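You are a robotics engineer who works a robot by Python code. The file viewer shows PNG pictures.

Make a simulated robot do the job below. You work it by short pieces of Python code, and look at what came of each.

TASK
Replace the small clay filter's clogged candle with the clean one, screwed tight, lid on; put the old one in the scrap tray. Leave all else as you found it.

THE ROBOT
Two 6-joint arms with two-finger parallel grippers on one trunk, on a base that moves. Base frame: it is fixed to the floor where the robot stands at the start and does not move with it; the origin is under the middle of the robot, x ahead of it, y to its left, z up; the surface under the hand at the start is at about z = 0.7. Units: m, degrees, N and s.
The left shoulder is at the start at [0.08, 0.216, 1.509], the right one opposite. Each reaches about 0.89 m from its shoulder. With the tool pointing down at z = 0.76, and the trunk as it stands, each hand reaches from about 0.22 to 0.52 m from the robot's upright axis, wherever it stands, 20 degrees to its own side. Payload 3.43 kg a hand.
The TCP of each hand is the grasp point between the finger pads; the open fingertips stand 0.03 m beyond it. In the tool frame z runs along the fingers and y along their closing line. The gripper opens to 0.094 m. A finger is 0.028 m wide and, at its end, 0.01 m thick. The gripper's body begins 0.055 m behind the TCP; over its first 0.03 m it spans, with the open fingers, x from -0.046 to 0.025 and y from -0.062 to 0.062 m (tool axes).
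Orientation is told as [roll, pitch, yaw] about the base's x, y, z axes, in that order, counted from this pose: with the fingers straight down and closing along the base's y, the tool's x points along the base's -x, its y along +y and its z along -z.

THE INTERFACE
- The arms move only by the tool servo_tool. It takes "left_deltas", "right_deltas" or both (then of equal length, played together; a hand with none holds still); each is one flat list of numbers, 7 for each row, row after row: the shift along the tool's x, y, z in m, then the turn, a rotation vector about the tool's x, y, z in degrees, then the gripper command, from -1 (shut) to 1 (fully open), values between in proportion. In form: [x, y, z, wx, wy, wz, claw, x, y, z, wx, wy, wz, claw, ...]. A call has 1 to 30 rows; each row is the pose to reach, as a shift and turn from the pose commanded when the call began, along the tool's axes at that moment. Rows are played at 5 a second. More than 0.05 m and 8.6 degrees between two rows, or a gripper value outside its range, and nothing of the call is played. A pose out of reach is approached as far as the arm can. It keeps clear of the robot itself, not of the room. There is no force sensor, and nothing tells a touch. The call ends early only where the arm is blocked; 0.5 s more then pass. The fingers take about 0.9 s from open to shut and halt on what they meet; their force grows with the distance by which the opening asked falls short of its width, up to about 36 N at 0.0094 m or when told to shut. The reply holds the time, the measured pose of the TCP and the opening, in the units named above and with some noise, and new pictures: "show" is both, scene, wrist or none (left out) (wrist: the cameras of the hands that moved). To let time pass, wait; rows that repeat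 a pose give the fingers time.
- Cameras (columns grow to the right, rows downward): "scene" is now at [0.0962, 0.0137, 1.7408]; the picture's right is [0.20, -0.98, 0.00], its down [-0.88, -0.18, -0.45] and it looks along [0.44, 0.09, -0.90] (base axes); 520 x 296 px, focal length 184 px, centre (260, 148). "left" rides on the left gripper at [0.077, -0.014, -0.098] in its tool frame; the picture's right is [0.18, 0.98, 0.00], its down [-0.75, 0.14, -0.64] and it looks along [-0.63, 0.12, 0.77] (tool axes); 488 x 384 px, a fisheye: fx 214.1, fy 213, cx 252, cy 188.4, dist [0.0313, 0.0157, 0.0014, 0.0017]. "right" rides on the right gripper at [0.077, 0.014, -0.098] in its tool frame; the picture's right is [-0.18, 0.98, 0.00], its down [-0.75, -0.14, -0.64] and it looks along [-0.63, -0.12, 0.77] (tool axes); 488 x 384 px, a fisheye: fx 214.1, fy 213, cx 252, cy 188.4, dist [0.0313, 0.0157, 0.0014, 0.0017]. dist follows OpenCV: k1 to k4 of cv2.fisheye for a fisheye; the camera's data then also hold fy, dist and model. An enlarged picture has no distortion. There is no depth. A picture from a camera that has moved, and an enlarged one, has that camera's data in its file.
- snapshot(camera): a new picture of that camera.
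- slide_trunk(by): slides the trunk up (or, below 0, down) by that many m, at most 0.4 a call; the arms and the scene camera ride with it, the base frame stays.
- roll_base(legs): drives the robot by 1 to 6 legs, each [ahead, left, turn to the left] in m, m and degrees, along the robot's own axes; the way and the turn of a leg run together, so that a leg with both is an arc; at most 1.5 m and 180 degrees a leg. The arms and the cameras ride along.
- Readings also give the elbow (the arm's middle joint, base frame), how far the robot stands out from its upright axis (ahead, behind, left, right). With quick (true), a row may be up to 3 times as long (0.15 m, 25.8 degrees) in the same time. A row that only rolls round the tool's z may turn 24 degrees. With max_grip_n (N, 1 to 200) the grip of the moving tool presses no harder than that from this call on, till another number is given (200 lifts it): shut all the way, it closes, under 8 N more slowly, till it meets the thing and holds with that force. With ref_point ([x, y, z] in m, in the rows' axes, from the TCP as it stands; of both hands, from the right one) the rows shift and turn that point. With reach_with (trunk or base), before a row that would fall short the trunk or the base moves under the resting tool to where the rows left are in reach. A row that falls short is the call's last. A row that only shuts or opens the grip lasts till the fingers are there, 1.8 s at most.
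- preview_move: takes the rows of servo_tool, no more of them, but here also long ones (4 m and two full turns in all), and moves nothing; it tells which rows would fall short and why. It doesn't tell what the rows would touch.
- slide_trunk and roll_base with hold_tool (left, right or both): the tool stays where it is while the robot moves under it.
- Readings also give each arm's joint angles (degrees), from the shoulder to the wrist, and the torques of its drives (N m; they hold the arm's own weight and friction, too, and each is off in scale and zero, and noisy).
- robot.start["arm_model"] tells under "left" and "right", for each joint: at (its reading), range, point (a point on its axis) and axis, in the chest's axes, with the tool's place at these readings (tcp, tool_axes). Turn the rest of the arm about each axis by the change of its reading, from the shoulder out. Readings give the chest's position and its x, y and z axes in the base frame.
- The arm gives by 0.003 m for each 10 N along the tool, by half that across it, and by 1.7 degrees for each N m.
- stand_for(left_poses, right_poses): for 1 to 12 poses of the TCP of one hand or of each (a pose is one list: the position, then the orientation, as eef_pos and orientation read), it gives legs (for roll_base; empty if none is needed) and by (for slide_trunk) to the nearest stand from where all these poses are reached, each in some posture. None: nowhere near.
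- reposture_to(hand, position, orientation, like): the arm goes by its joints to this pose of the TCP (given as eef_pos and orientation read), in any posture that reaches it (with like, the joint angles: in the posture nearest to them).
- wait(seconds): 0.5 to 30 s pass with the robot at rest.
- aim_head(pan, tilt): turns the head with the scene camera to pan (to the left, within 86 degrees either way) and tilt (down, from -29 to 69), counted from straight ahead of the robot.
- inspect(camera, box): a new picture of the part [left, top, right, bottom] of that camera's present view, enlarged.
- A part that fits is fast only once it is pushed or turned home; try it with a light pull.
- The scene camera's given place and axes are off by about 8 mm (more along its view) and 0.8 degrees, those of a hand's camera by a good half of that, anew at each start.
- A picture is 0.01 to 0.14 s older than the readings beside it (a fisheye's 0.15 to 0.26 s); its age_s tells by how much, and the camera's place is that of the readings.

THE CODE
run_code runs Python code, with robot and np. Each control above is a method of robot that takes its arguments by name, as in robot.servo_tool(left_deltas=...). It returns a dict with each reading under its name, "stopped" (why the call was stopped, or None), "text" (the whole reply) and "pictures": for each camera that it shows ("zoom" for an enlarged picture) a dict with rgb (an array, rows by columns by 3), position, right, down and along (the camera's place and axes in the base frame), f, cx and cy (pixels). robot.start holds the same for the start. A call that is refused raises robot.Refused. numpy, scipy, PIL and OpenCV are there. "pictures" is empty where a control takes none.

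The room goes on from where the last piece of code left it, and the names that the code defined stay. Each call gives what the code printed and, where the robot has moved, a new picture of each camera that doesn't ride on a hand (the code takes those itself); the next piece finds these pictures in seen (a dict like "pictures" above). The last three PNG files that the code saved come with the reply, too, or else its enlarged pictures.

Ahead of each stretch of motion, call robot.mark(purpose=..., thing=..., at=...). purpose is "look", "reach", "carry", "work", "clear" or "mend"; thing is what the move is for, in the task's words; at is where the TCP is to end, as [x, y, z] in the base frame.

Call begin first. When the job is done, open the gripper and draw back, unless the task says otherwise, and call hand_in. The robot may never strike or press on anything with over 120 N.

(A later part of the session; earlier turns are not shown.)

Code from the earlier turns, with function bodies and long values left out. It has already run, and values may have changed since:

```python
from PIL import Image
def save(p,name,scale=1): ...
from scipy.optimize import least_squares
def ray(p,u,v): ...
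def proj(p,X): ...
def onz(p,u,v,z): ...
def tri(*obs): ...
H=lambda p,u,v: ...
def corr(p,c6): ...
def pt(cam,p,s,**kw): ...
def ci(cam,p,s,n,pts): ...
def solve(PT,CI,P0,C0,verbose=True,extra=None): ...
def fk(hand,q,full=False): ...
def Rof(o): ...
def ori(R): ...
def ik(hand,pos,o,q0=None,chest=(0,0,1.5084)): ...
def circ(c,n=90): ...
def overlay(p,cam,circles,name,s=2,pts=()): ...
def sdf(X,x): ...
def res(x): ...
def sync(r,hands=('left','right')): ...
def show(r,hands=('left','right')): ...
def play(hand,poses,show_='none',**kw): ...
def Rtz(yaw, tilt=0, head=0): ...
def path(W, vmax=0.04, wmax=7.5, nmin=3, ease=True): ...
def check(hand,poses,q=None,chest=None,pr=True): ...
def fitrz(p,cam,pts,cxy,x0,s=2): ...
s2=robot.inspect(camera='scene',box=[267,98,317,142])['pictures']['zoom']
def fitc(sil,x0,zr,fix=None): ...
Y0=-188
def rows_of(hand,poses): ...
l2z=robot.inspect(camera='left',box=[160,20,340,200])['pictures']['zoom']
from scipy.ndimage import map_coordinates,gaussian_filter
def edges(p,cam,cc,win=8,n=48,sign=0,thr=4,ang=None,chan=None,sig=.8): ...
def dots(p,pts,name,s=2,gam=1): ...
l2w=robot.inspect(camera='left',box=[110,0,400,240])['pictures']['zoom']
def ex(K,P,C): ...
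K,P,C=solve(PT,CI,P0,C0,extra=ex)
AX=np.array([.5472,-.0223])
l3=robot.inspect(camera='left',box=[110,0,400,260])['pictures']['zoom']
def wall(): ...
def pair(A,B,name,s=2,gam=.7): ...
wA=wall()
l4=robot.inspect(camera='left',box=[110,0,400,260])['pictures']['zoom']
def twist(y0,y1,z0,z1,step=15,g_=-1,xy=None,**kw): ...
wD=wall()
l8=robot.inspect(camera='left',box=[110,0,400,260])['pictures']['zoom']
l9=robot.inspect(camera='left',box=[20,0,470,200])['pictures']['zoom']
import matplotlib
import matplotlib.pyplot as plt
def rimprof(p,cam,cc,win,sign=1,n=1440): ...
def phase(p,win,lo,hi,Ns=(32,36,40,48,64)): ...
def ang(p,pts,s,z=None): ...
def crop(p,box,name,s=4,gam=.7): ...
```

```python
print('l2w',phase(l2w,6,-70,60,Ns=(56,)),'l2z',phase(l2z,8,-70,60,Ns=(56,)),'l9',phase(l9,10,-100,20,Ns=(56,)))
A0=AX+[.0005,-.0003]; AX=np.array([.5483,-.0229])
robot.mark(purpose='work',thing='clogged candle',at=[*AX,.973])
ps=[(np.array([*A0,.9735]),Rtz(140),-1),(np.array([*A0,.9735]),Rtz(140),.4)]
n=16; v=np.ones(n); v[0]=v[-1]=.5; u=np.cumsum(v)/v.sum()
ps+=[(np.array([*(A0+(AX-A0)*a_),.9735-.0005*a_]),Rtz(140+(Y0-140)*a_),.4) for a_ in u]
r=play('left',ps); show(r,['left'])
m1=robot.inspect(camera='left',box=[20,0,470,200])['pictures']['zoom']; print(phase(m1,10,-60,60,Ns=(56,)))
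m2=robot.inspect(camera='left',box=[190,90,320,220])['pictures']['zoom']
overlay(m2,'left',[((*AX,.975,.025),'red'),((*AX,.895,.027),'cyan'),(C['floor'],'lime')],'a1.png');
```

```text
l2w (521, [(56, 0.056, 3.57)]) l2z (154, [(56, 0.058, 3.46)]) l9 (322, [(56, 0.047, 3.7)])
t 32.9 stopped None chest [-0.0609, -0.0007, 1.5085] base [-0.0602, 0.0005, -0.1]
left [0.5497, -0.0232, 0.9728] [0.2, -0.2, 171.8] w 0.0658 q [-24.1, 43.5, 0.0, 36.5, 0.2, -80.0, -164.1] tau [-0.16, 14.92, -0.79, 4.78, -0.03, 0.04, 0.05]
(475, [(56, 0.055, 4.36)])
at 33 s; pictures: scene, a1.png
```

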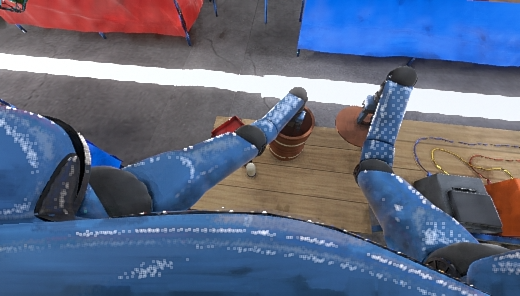

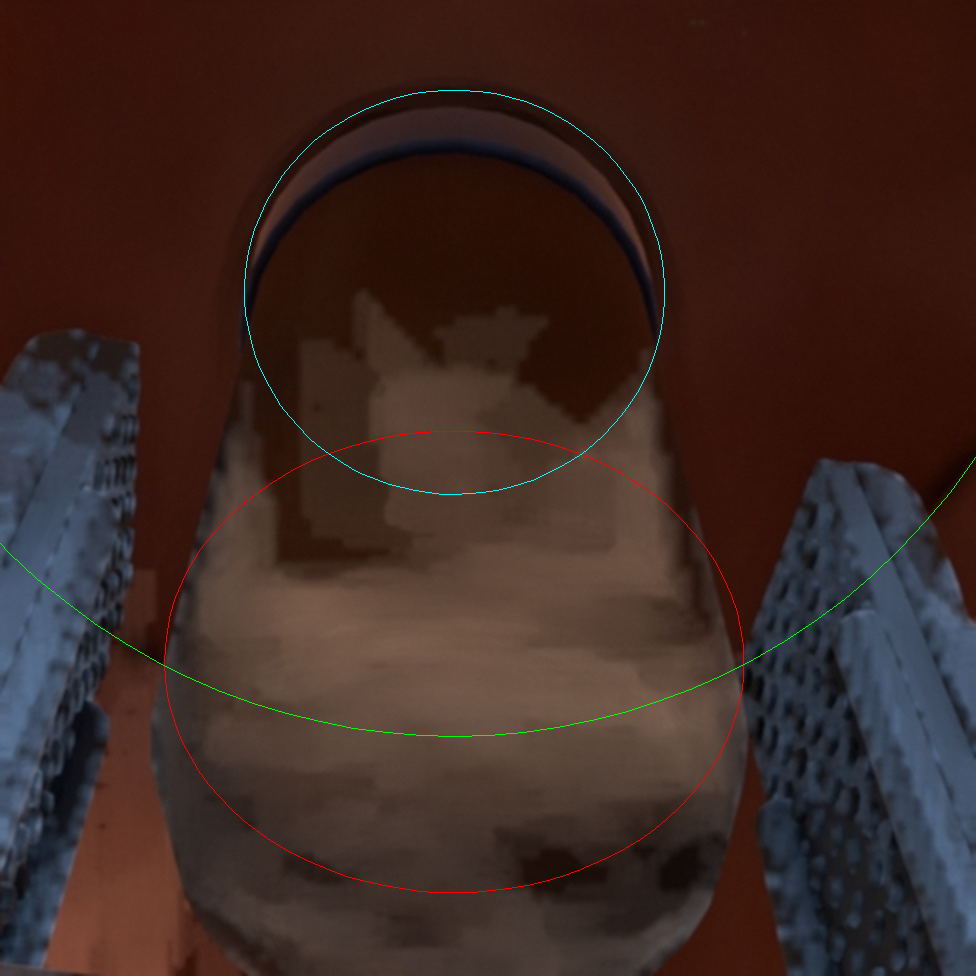

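```python
r=play('left',[(np.array([*AX,.973]),Rtz(Y0),-1)]); show(r,['left'])
r=twist(Y0,Y0+100,.973,.976); show(r,['left'])
r=robot.wait(seconds=.5); show(r,['left'])
m3=robot.inspect(camera='left',box=[20,0,470,200])['pictures']['zoom']; print(phase(m3,10,40,160,Ns=(56,)))
m4=robot.inspect(camera='left',box=[190,90,320,220])['pictures']['zoom']; pair(m2,m4,'a1.png',1.6)
```

```text
t 34.2 stopped None chest [-0.0614, 0.0001, 1.5078] base [-0.0603, 0.0006, -0.1]
left [0.5492, -0.0232, 0.9725] [0.0, -0.3, 172.0] w 0.0483 q [-24.2, 43.7, 0.0, 35.9, 0.0, -79.8, -163.9] tau [-1.05, 15.54, -0.85, 5.74, 0.68, 0.24, -0.09]
t 36.2 stopped None chest [-0.0601, 0.0002, 1.5085] base [-0.0602, 0.0005, -0.1]
left [0.5492, -0.0234, 0.9729] [-0.1, -0.3, -88.0] w 0.0482 q [-24.1, 42.8, 0.0, 37.8, 0.2, -80.4, -63.9] tau [-0.81, 17.82, -0.57, 7.33, 0.37, -0.06, 0.02]
t 36.7 stopped None chest [-0.0601, 0.0003, 1.5085] base [-0.0603, 0.0005, -0.1]
left [0.5492, -0.0234, 0.9729] [-0.1, -0.3, -88.0] w 0.0482 q [-24.1, 42.8, 0.0, 37.7, 0.2, -80.4, -63.9] tau [-0.64, 18.79, -0.24, 7.74, 0.33, 0.18, -0.22]
(233, [(56, 0.048, 1.78)])
at 37 s; pictures: scene, a1.png
```

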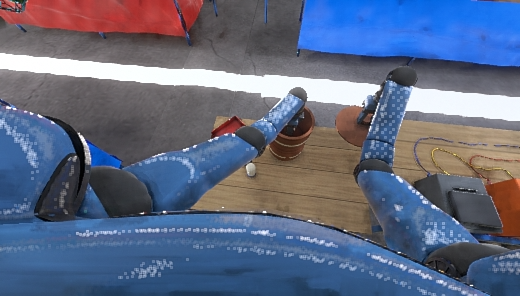

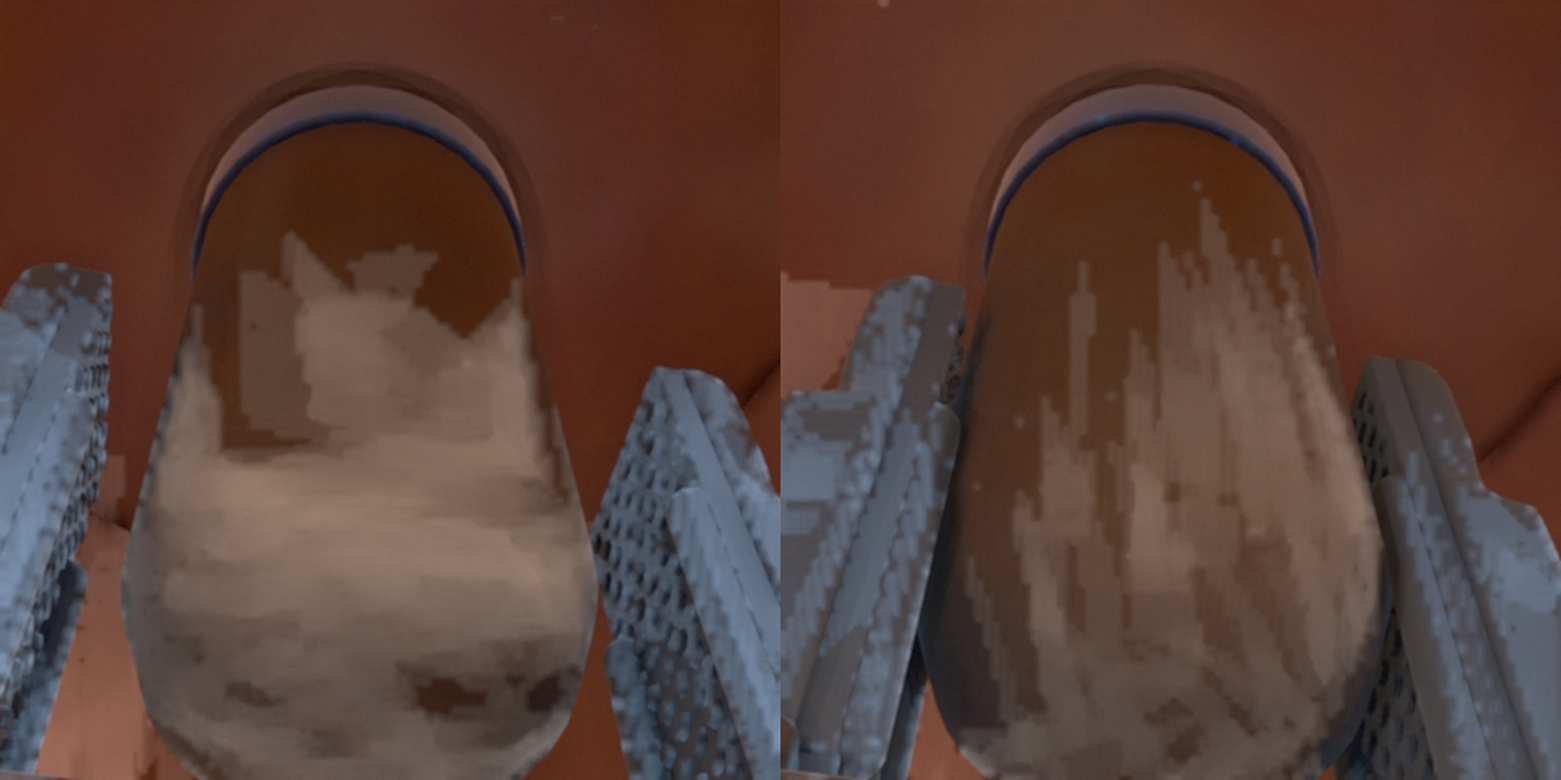

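```python
def rimfit(p,win=12,half=100):
    q=corr(p,K['left']); cc=C['rimi']; E=edges(p,'left',cc,win=win,n=2880,sign=1,thr=4)
    X=np.array([onz(q,u,v,cc[2]) for u,v in E])[:,:2]; cam=q['position'][:2]-cc[:2]; a0=np.degrees(np.arctan2(cam[1],cam[0]))
    w=X-cc[:2]; an=(np.degrees(np.arctan2(w[:,1],w[:,0]))-a0+180)%360-180; X=X[abs(an)<half]
    s_=least_squares(lambda x:(np.linalg.norm(X-x[:2],axis=1)-x[2])*1000,[*cc[:2],cc[3]],loss='cauchy',f_scale=.2,x_scale=.001)
    w=X-s_.x[:2]; an=np.degrees(np.arctan2(w[:,1],w[:,0])); rel=(an-a0+180)%360-180; m=(abs(s_.fun)<.35)&(abs(rel)<50)
    B=np.stack([(rel[m]/50)**k_ for k_ in range(5)]+[np.cos(np.radians(56*an[m])),np.sin(np.radians(56*an[m]))],1); co=np.linalg.lstsq(B,s_.fun[m],rcond=None)[0]
    return s_.x,round(float(np.hypot(*co[-2:])),3),round(float(np.degrees(np.arctan2(co[-1],co[-2]))/56%(360/56)),2),m.sum()
for n,p in[('l2w',l2w),('l9',l9),('m1',m1),('m3',m3)]: print(n,rimfit(p),p['age_s'])
crop(m1,(60,40,430,160),'a1.png'); crop(m3,(60,40,430,160),'a2.png'); crop(l9,(60,40,430,160),'a3.png')
```

```text
l2w (array([ 0.5474, -0.0224,  0.0935]), 0.062, 3.52, np.int64(799)) 0.214
l9 (array([ 0.5489, -0.0232,  0.0933]), 0.058, 3.45, np.int64(742)) 0.222
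m1 (array([ 0.5463, -0.0224,  0.0951]), 0.058, 4.35, np.int64(799)) 0.223
m3 (array([ 0.5498, -0.024 ,  0.0938]), 0.057, 3.46, np.int64(421)) 0.216
at 37 s; pictures: a1.png, a2.png, a3.png
```

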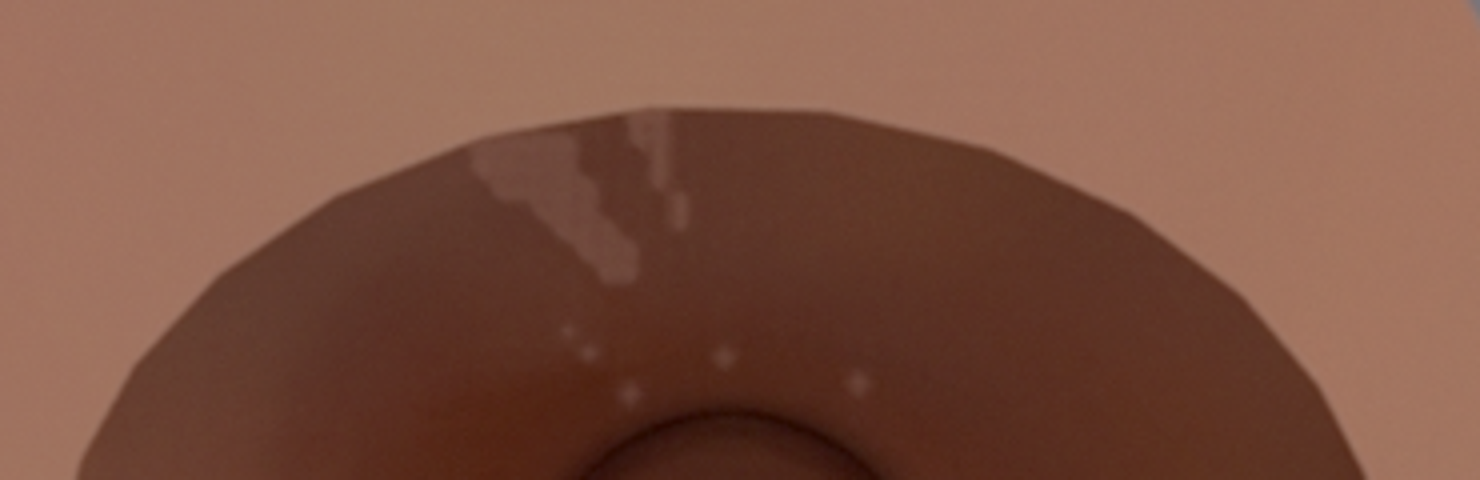

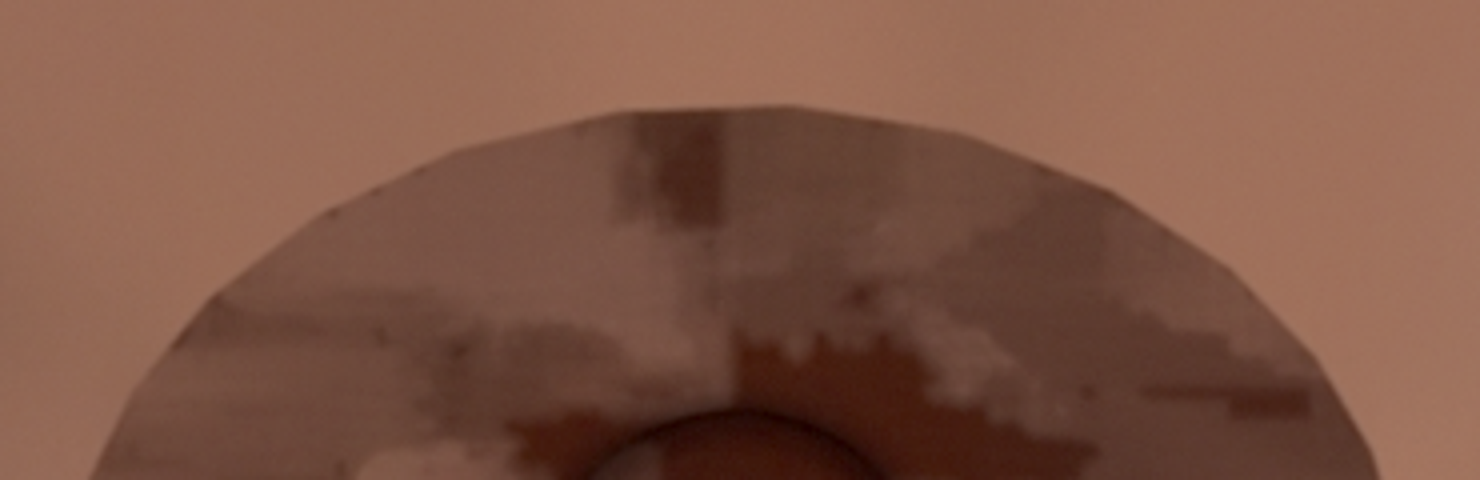

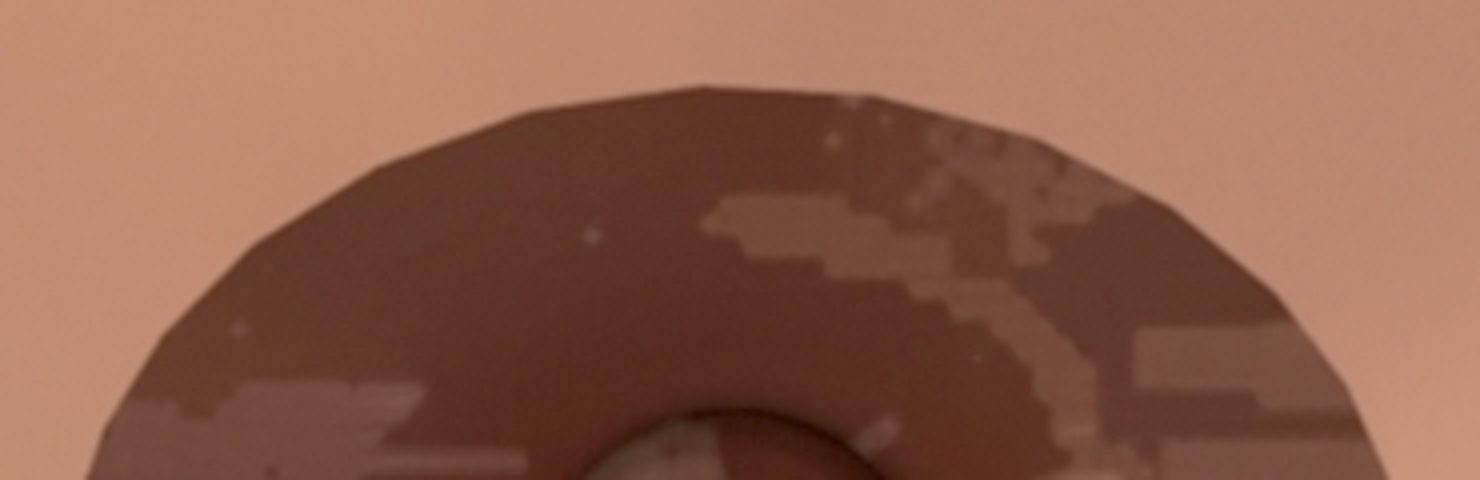

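```python
def darkring(p,cc,win=5,n=360):
    q=corr(p,K['left']); im=gaussian_filter(p['rgb'].astype(float).sum(2)/3,.8); out=[]
    for t in np.linspace(0,2*np.pi,n,endpoint=False):
        f_=lambda rr: proj(q,[cc[0]+rr*np.cos(t),cc[1]+rr*np.sin(t),cc[2]])[0]
        u=f_(cc[3]); nr=f_(cc[3]*1.01)-u; nr/=np.linalg.norm(nr); ss=np.arange(-win,win+.01,.1); U=u+np.outer(ss,nr)
        if U.min()<1 or U.max()>486: continue
        v=map_coordinates(im,[U[:,1]-.5,U[:,0]-.5],order=3); k_=v.argmin()
        if 5<k_<len(ss)-6 and min(v[0],v[-1])-v[k_]>3: out.append(U[k_])
    return np.array(out)
def floorfit(p):
    q=corr(p,K['left']); E=darkring(p,C['floor']); D=np.array([ray(q,u,v)[1] for u,v in E]); o=q['position']
    def res(x): X=o+D*((x[2]-o[2])/D[:,2])[:,None]; return (np.linalg.norm(X[:,:2]-x[:2],axis=1)-C['floor'][3])*1000
    s_=least_squares(res,C['floor'][:3],loss='cauchy',f_scale=.3,x_scale=.001); return s_.x,'cam above floor',round(o[2]-s_.x[2],4),len(E),round(float(np.median(abs(s_.fun))),2)
m5=robot.inspect(camera='left',box=[110,0,400,260])['pictures']['zoom']
for n,p in[('l3',l3),('l4',l4),('l8',l8),('m5',m5)]: print(n,floorfit(p))
wE=wall(); pair(wA[0],wE[0],'w1.png')
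s5=robot.inspect(camera='scene',box=[278,118,300,140])['pictures']['zoom']; pair(s5,s5,'a1.png',2,.55)
```

```text
l3 (array([ 0.5485, -0.023 ,  0.8743]), 'cam above floor', np.float64(0.1999), 246, 0.1)
l4 (array([ 0.5473, -0.0228,  0.8738]), 'cam above floor', np.float64(0.2005), 225, 0.1)
l8 (array([ 0.5476, -0.0225,  0.8739]), 'cam above floor', np.float64(0.2012), 210, 0.33)
m5 (array([ 0.5501, -0.0256,  0.8763]), 'cam above floor', np.float64(0.1985), 82, 0.47)
at 37 s; pictures: w1.png, a1.png
```

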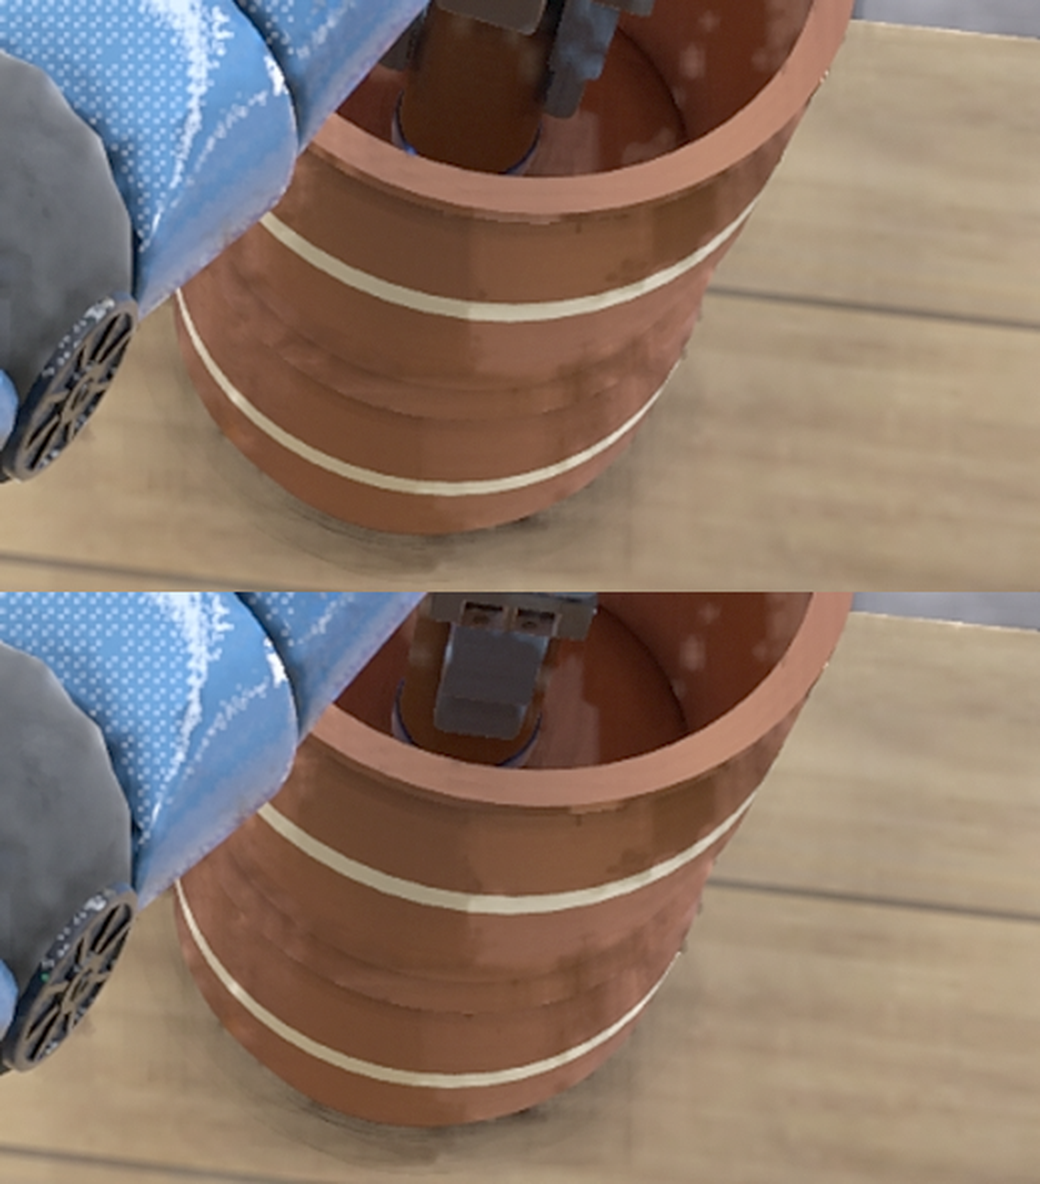

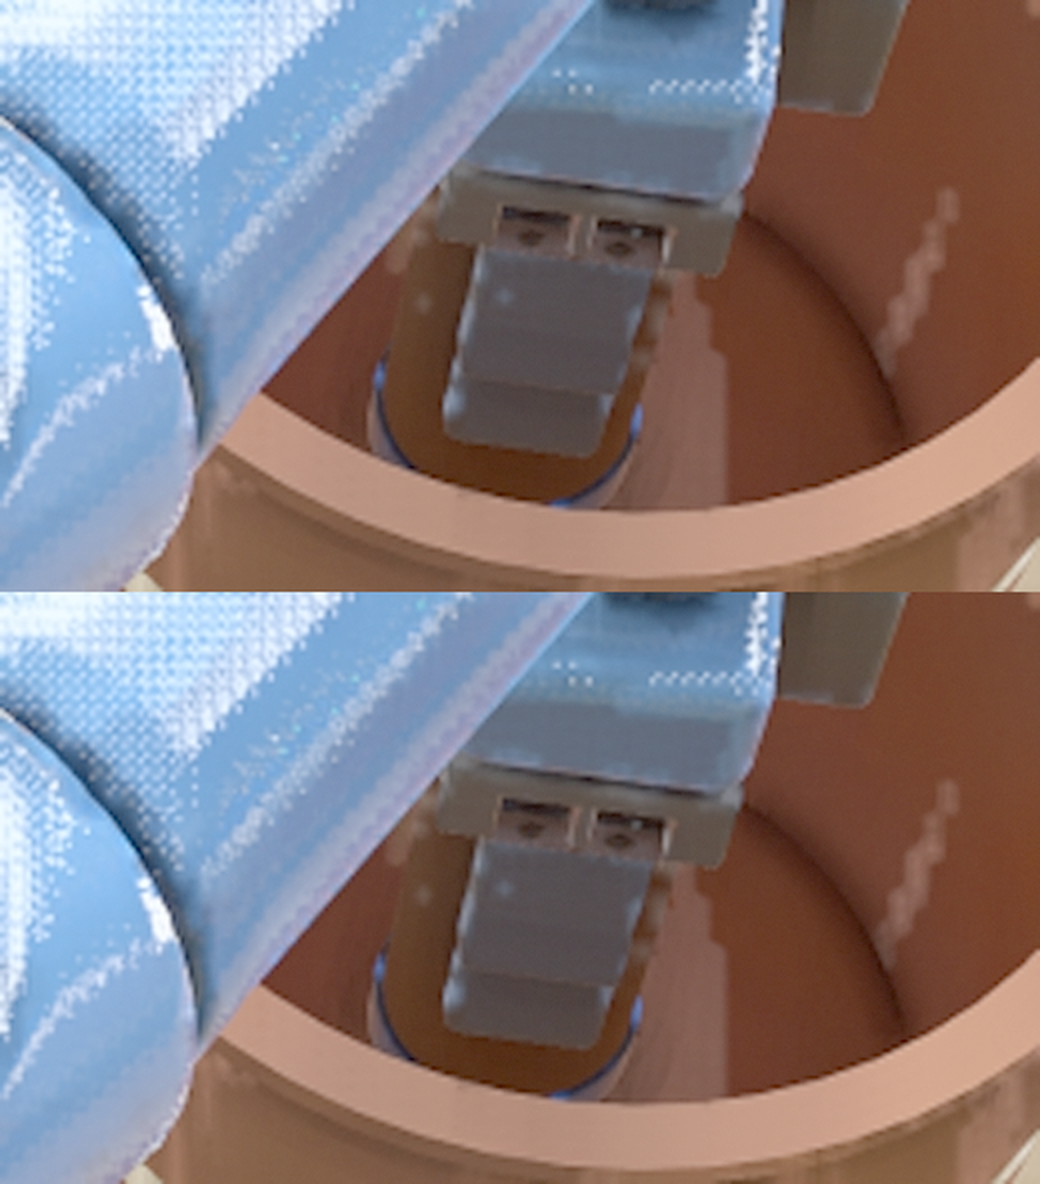

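```python
r=twist(Y0+100,26,.976,.9765); show(r,['left'])
r=twist(26,140,.9765,.977); show(r,['left'])
```

```text
t 38.8 stopped None chest [-0.0604, 0.0004, 1.5085] base [-0.0603, 0.0006, -0.1]
left [0.5495, -0.023, 0.9737] [0.0, -0.1, 26.1] w 0.0482 q [-24.3, 42.9, 0.0, 37.6, -0.2, -80.3, 50.4] tau [-0.53, 19.72, -0.64, 8.58, 0.78, 0.57, 0.01]
t 40.9 stopped None chest [-0.0603, -0.0, 1.5085] base [-0.0603, 0.0005, -0.1]
left [0.5493, -0.0227, 0.9742] [-0.1, -0.2, 140.1] w 0.0482 q [-24.2, 43.1, 0.0, 37.5, -0.1, -80.6, 164.3] tau [-0.91, 19.74, -0.69, 8.1, 0.74, 0.5, 0.03]
at 41 s; pictures: scene
```

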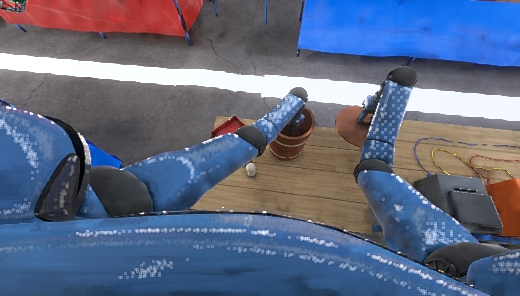

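```python
r=robot.wait(seconds=.5); show(r,['left'])
m6=robot.inspect(camera='left',box=[190,90,320,220])['pictures']['zoom']; pair(m4,m6,'a1.png',1.6)
m7=robot.inspect(camera='left',box=[110,0,400,260])['pictures']['zoom']; print(floorfit(m7)); pair(l8,m7,'a2.png',1.6)
m8=robot.inspect(camera='left',box=[20,0,470,200])['pictures']['zoom']; print(rimfit(m8))
wF=wall(); pair(wA[0],wF[0],'w1.png')
```

```text
t 41.4 stopped None chest [-0.0603, -0.0, 1.5085] base [-0.0602, 0.0005, -0.1]
left [0.5493, -0.0227, 0.9742] [-0.1, -0.2, 140.1] w 0.0482 q [-24.2, 43.1, 0.0, 37.4, -0.1, -80.6, 164.4] tau [-0.39, 19.75, -0.89, 8.4, 0.75, 0.41, 0.05]
(array([ 0.5486, -0.0228,  0.8745]), 'cam above floor', np.float64(0.202), 182, 0.23)
(array([ 0.5487, -0.0228,  0.0948]), 0.062, 3.57, np.int64(257))
at 41 s; pictures: scene, a1.png, a2.png, w1.png
```

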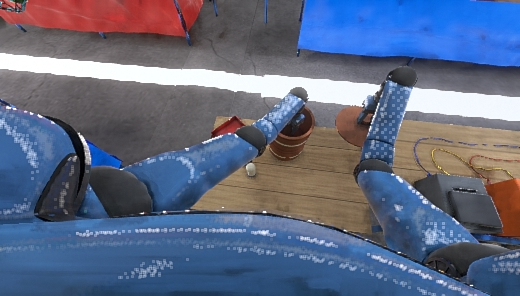

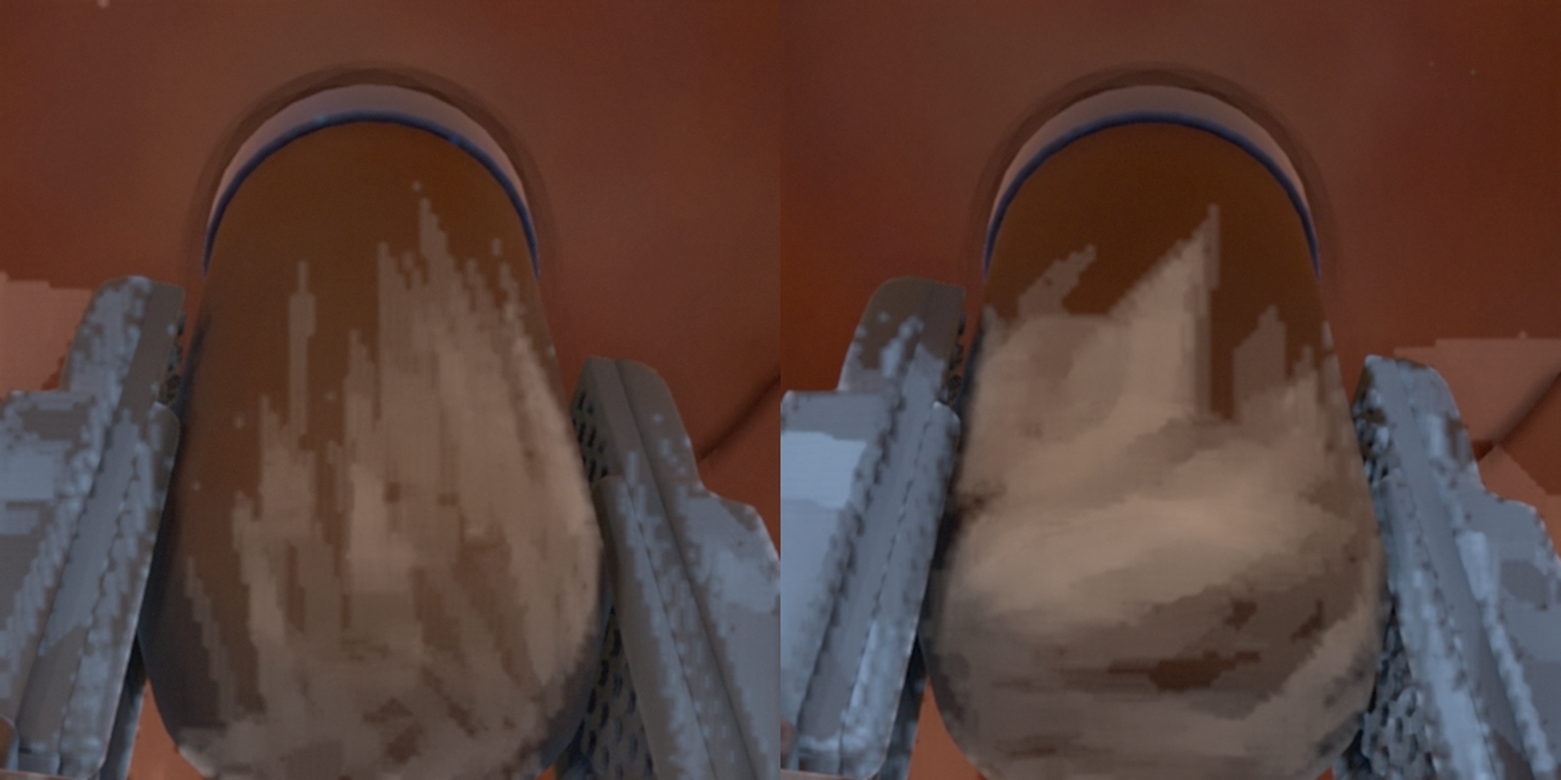

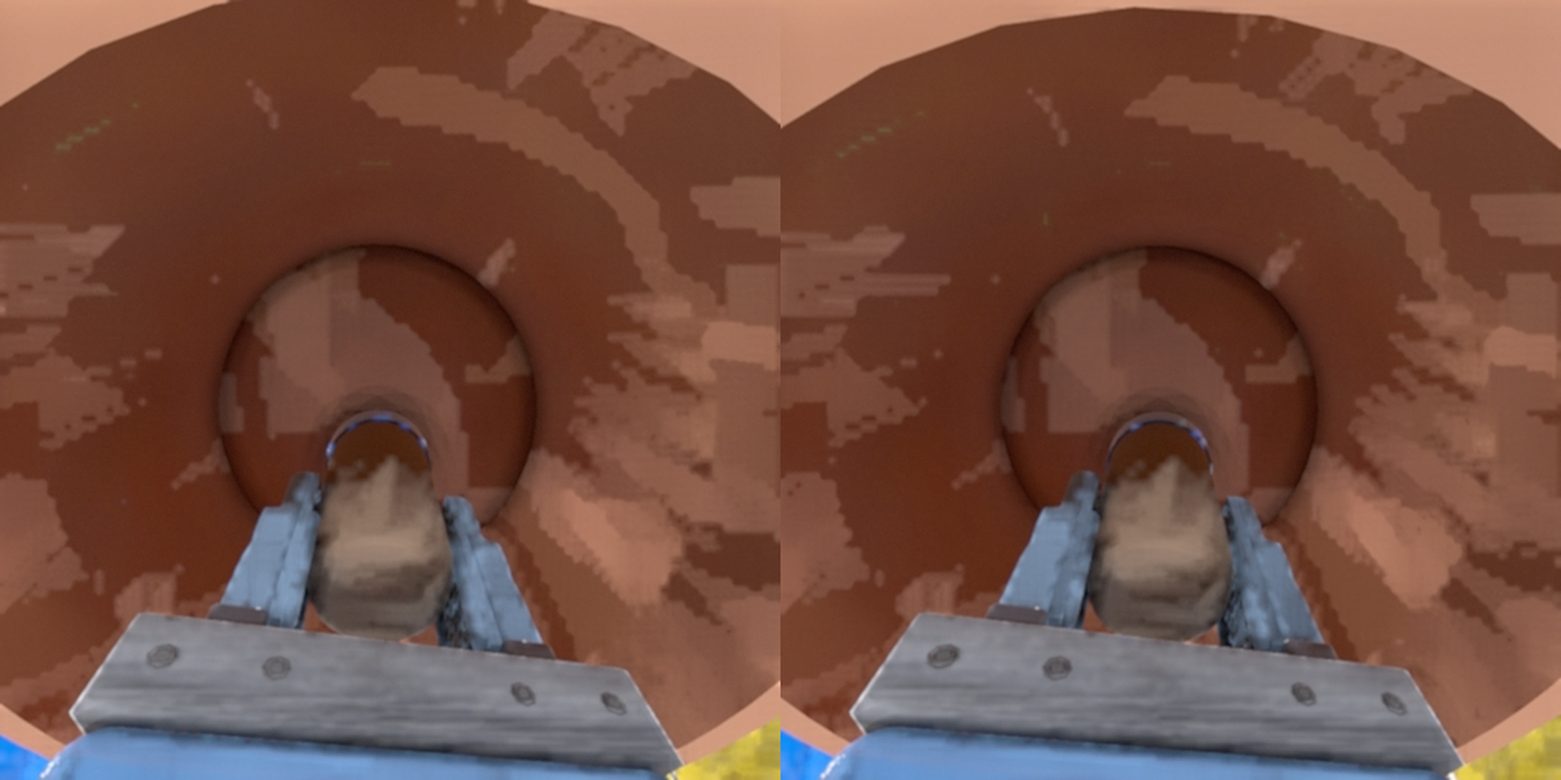

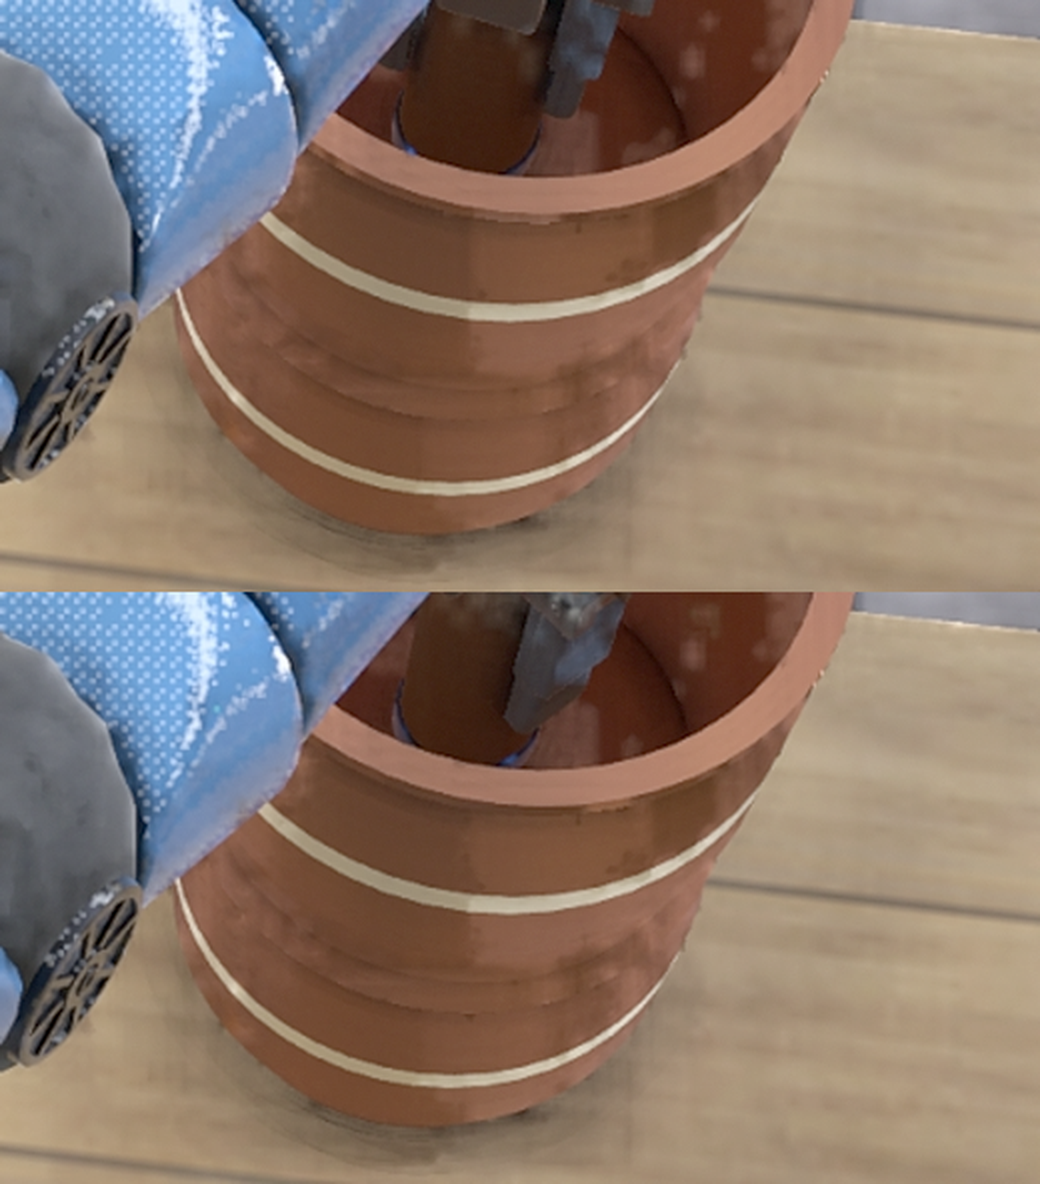

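```python
def rewind(y0,y1,z0,z1,step=22):
    ps=[(np.array([*AX,z0]),Rtz(y0),-1),(np.array([*AX,z0]),Rtz(y0),.4)]
    n=int(np.ceil(abs(y1-y0)/step))+1; v=np.ones(n); v[0]=v[-1]=.5; u=np.cumsum(v)/v.sum()
    ps+=[(np.array([*AX,z0+(z1-z0)*a_]),Rtz(y0+(y1-y0)*a_),.4) for a_ in u]
    ps.append((np.array([*AX,z1]),Rtz(y1),-1))
    return play('left',ps)
r=rewind(140,Y0,.9745,.975); show(r,['left'])
r=play('left',[(np.array([*AX,z_]),Rtz(y_),-1) for z_,y_ in zip([.976,.977]+list(np.linspace(.9771,.9785,16)),np.interp(np.cumsum([.5]+[1]*16+[.5]),[0,17],[Y0,140]))]); show(r,['left'])
```

```text
t 46.8 stopped None chest [-0.0611, 0.0007, 1.509] base [-0.0602, 0.0005, -0.1]
left [0.549, -0.0237, 0.9729] [0.1, -0.3, 171.7] w 0.0482 q [-24.1, 43.3, 0.0, 37.1, 0.2, -80.6, -164.1] tau [-0.13, 14.74, -0.79, 5.81, 0.32, -0.04, 0.07]
t 51.0 stopped None chest [-0.0608, -0.0012, 1.5079] base [-0.0603, 0.0005, -0.1]
left [0.5487, -0.0227, 0.9761] [0.1, -0.4, 140.1] w 0.0482 q [-24.2, 42.9, 0.0, 38.1, 0.0, -81.3, 164.3] tau [0.36, 17.15, -0.42, 7.03, 0.59, 0.11, -0.06]
at 51 s; pictures: scene
```

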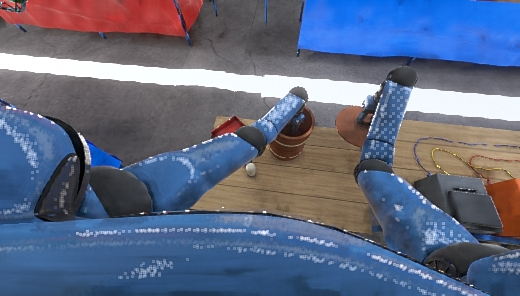

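```python
r=play('left',[(np.array([*AX,z_]),Rtz(140),-1) for z_ in(.9805,.9825)]); show(r,['left'])
m9=robot.inspect(camera='left',box=[110,0,400,260])['pictures']['zoom']; print(floorfit(m9)); pair(m7,m9,'a2.png',1.6)
```

```text
t 51.5 stopped None chest [-0.059, 0.0001, 1.507] base [-0.0602, 0.0005, -0.1]
left [0.5487, -0.0227, 0.9761] [0.1, -0.4, 140.1] w 0.0482 q [-24.2, 42.6, 0.0, 39.0, 0.0, -81.7, 164.3] tau [-0.21, 20.87, -0.32, 10.58, 0.4, -0.01, 0.01]
(array([ 0.5472, -0.0221,  0.873 ]), 'cam above floor', np.float64(0.2036), 172, 0.36)
at 52 s; pictures: scene, a2.png
```

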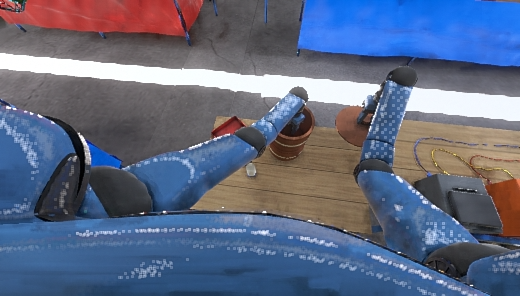

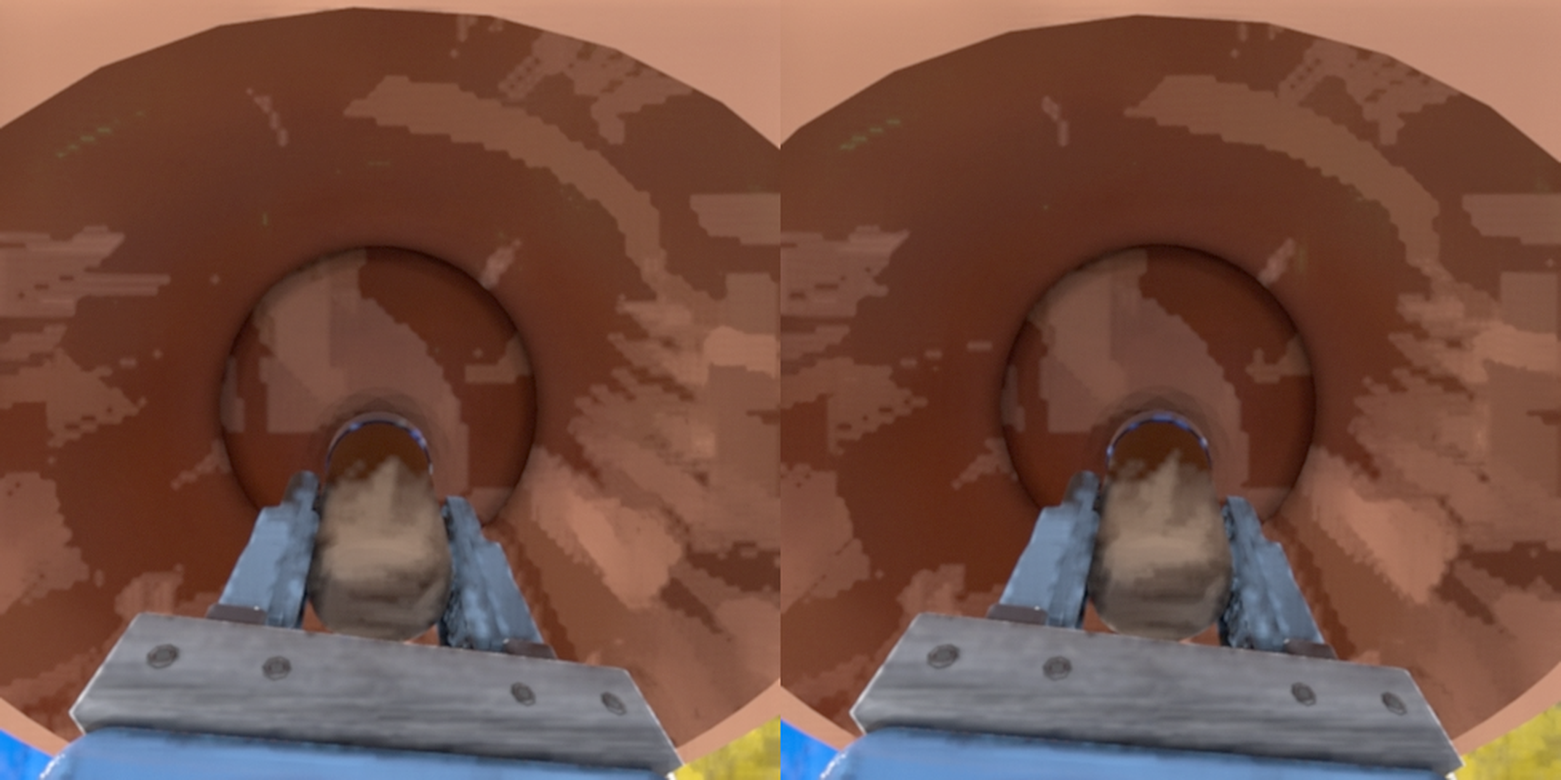

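```python
wG=wall()
s6=robot.inspect(camera='scene',box=[267,98,317,142])['pictures']['zoom']
def cr(p,box,s=5,gam=.55):
    im=Image.fromarray((255*(p['rgb']/255.)**gam).astype(np.uint8)).crop(box); return np.array(im.resize((im.width*s,im.height*s),Image.BICUBIC))
Image.fromarray(np.concatenate([np.concatenate([cr(w_[0],(170,30,300,110)) for w_ in row],1) for row in((wA,wD),(wF,wG))],0)).save('a1.png')
Image.fromarray(np.concatenate([cr(s2,(180,190,300,280),6),cr(s6,(180,190,300,280),6)],1)).save('a2.png')
Image.fromarray(np.concatenate([cr(w_[1],(240,290,420,420),3,.6) for w_ in(wD,wF,wG)],1)).save('a3.png')
```

```text
at 52 s; pictures: a1.png, a2.png, a3.png
```

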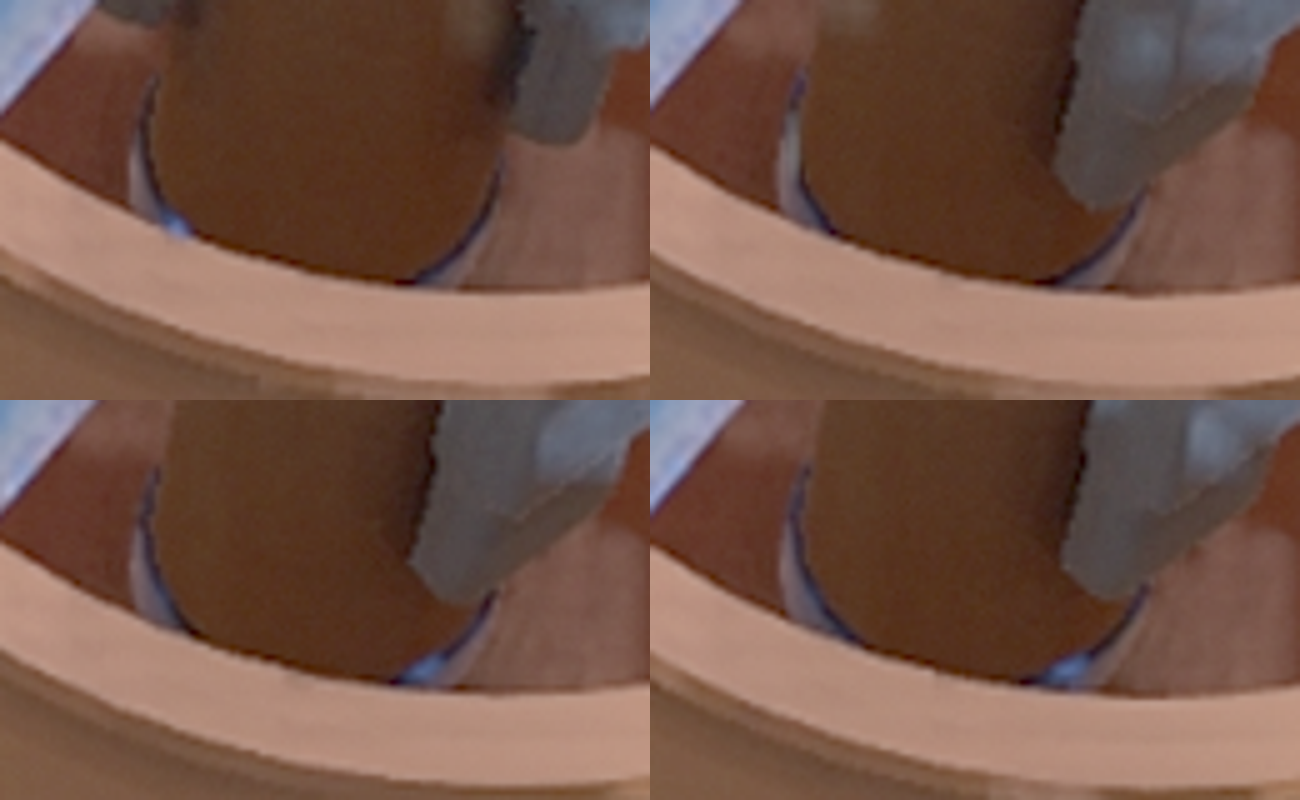

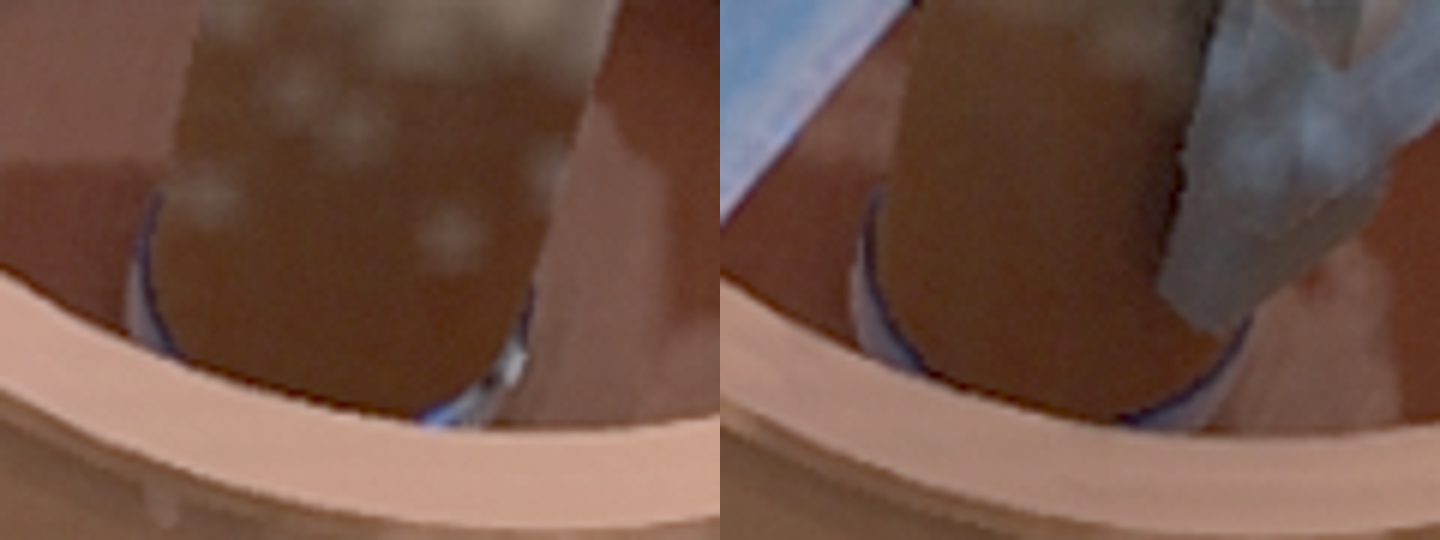

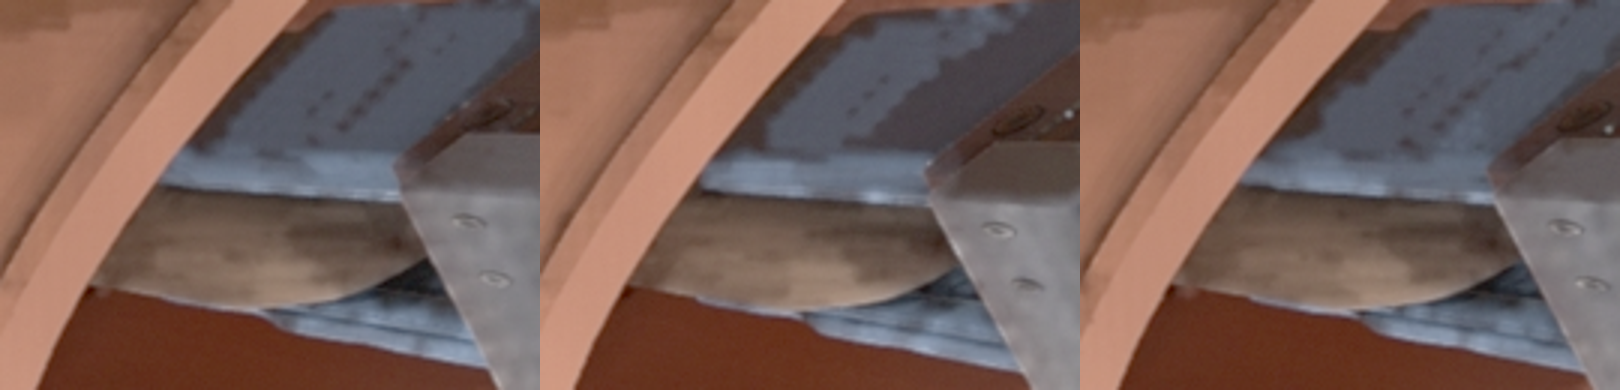

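```python
YA,YB=-192,144
def stroke(y0,y1,z0,z1,z2,step=23):
    n=int(np.ceil(abs(y1-y0)/step))+1; v=np.ones(n); v[0]=v[-1]=.5; u=np.cumsum(v)/v.sum()
    zs=np.interp(u,[0,.25,1],[z0,z1,z2])
    return play('left',[(np.array([*AX,z_]),Rtz(y0+(y1-y0)*a_),-1) for z_,a_ in zip(zs,u)])
r=rewind(140,YA,.9765,.9765,step=23); show(r,['left'])
r=stroke(YA,YB,.9765,.9785,.9815); show(r,['left'])
m10=robot.inspect(camera='left',box=[110,0,400,260])['pictures']['zoom']; print(floorfit(m10))
wH=wall()
Image.fromarray(np.concatenate([cr(w_[0],(170,30,300,110)) for w_ in (wG,wH)],1)).save('a1.png')
```

```text
t 57.2 stopped None chest [-0.0615, 0.0001, 1.508] base [-0.0602, 0.0005, -0.1]
left [0.5489, -0.023, 0.9765] [0.0, -0.1, 168.1] w 0.0479 q [-24.2, 43.2, 0.0, 37.6, 0.0, -80.9, -167.8] tau [-0.51, 13.58, -0.48, 5.08, 0.62, 0.07, -0.08]
t 60.8 stopped None chest [-0.0613, -0.0002, 1.5081] base [-0.0602, 0.0005, -0.1]
left [0.5496, -0.024, 0.9821] [0.1, 0.4, 144.3] w 0.0487 q [-24.2, 42.3, 0.0, 40.2, 0.2, -82.1, 168.5] tau [-0.49, 13.51, -0.91, 4.4, 0.24, -0.08, 0.01]
(array([ 0.5475, -0.0218,  0.8735]), 'cam above floor', np.float64(0.2097), 186, 0.4)
at 61 s; pictures: scene, a1.png
```

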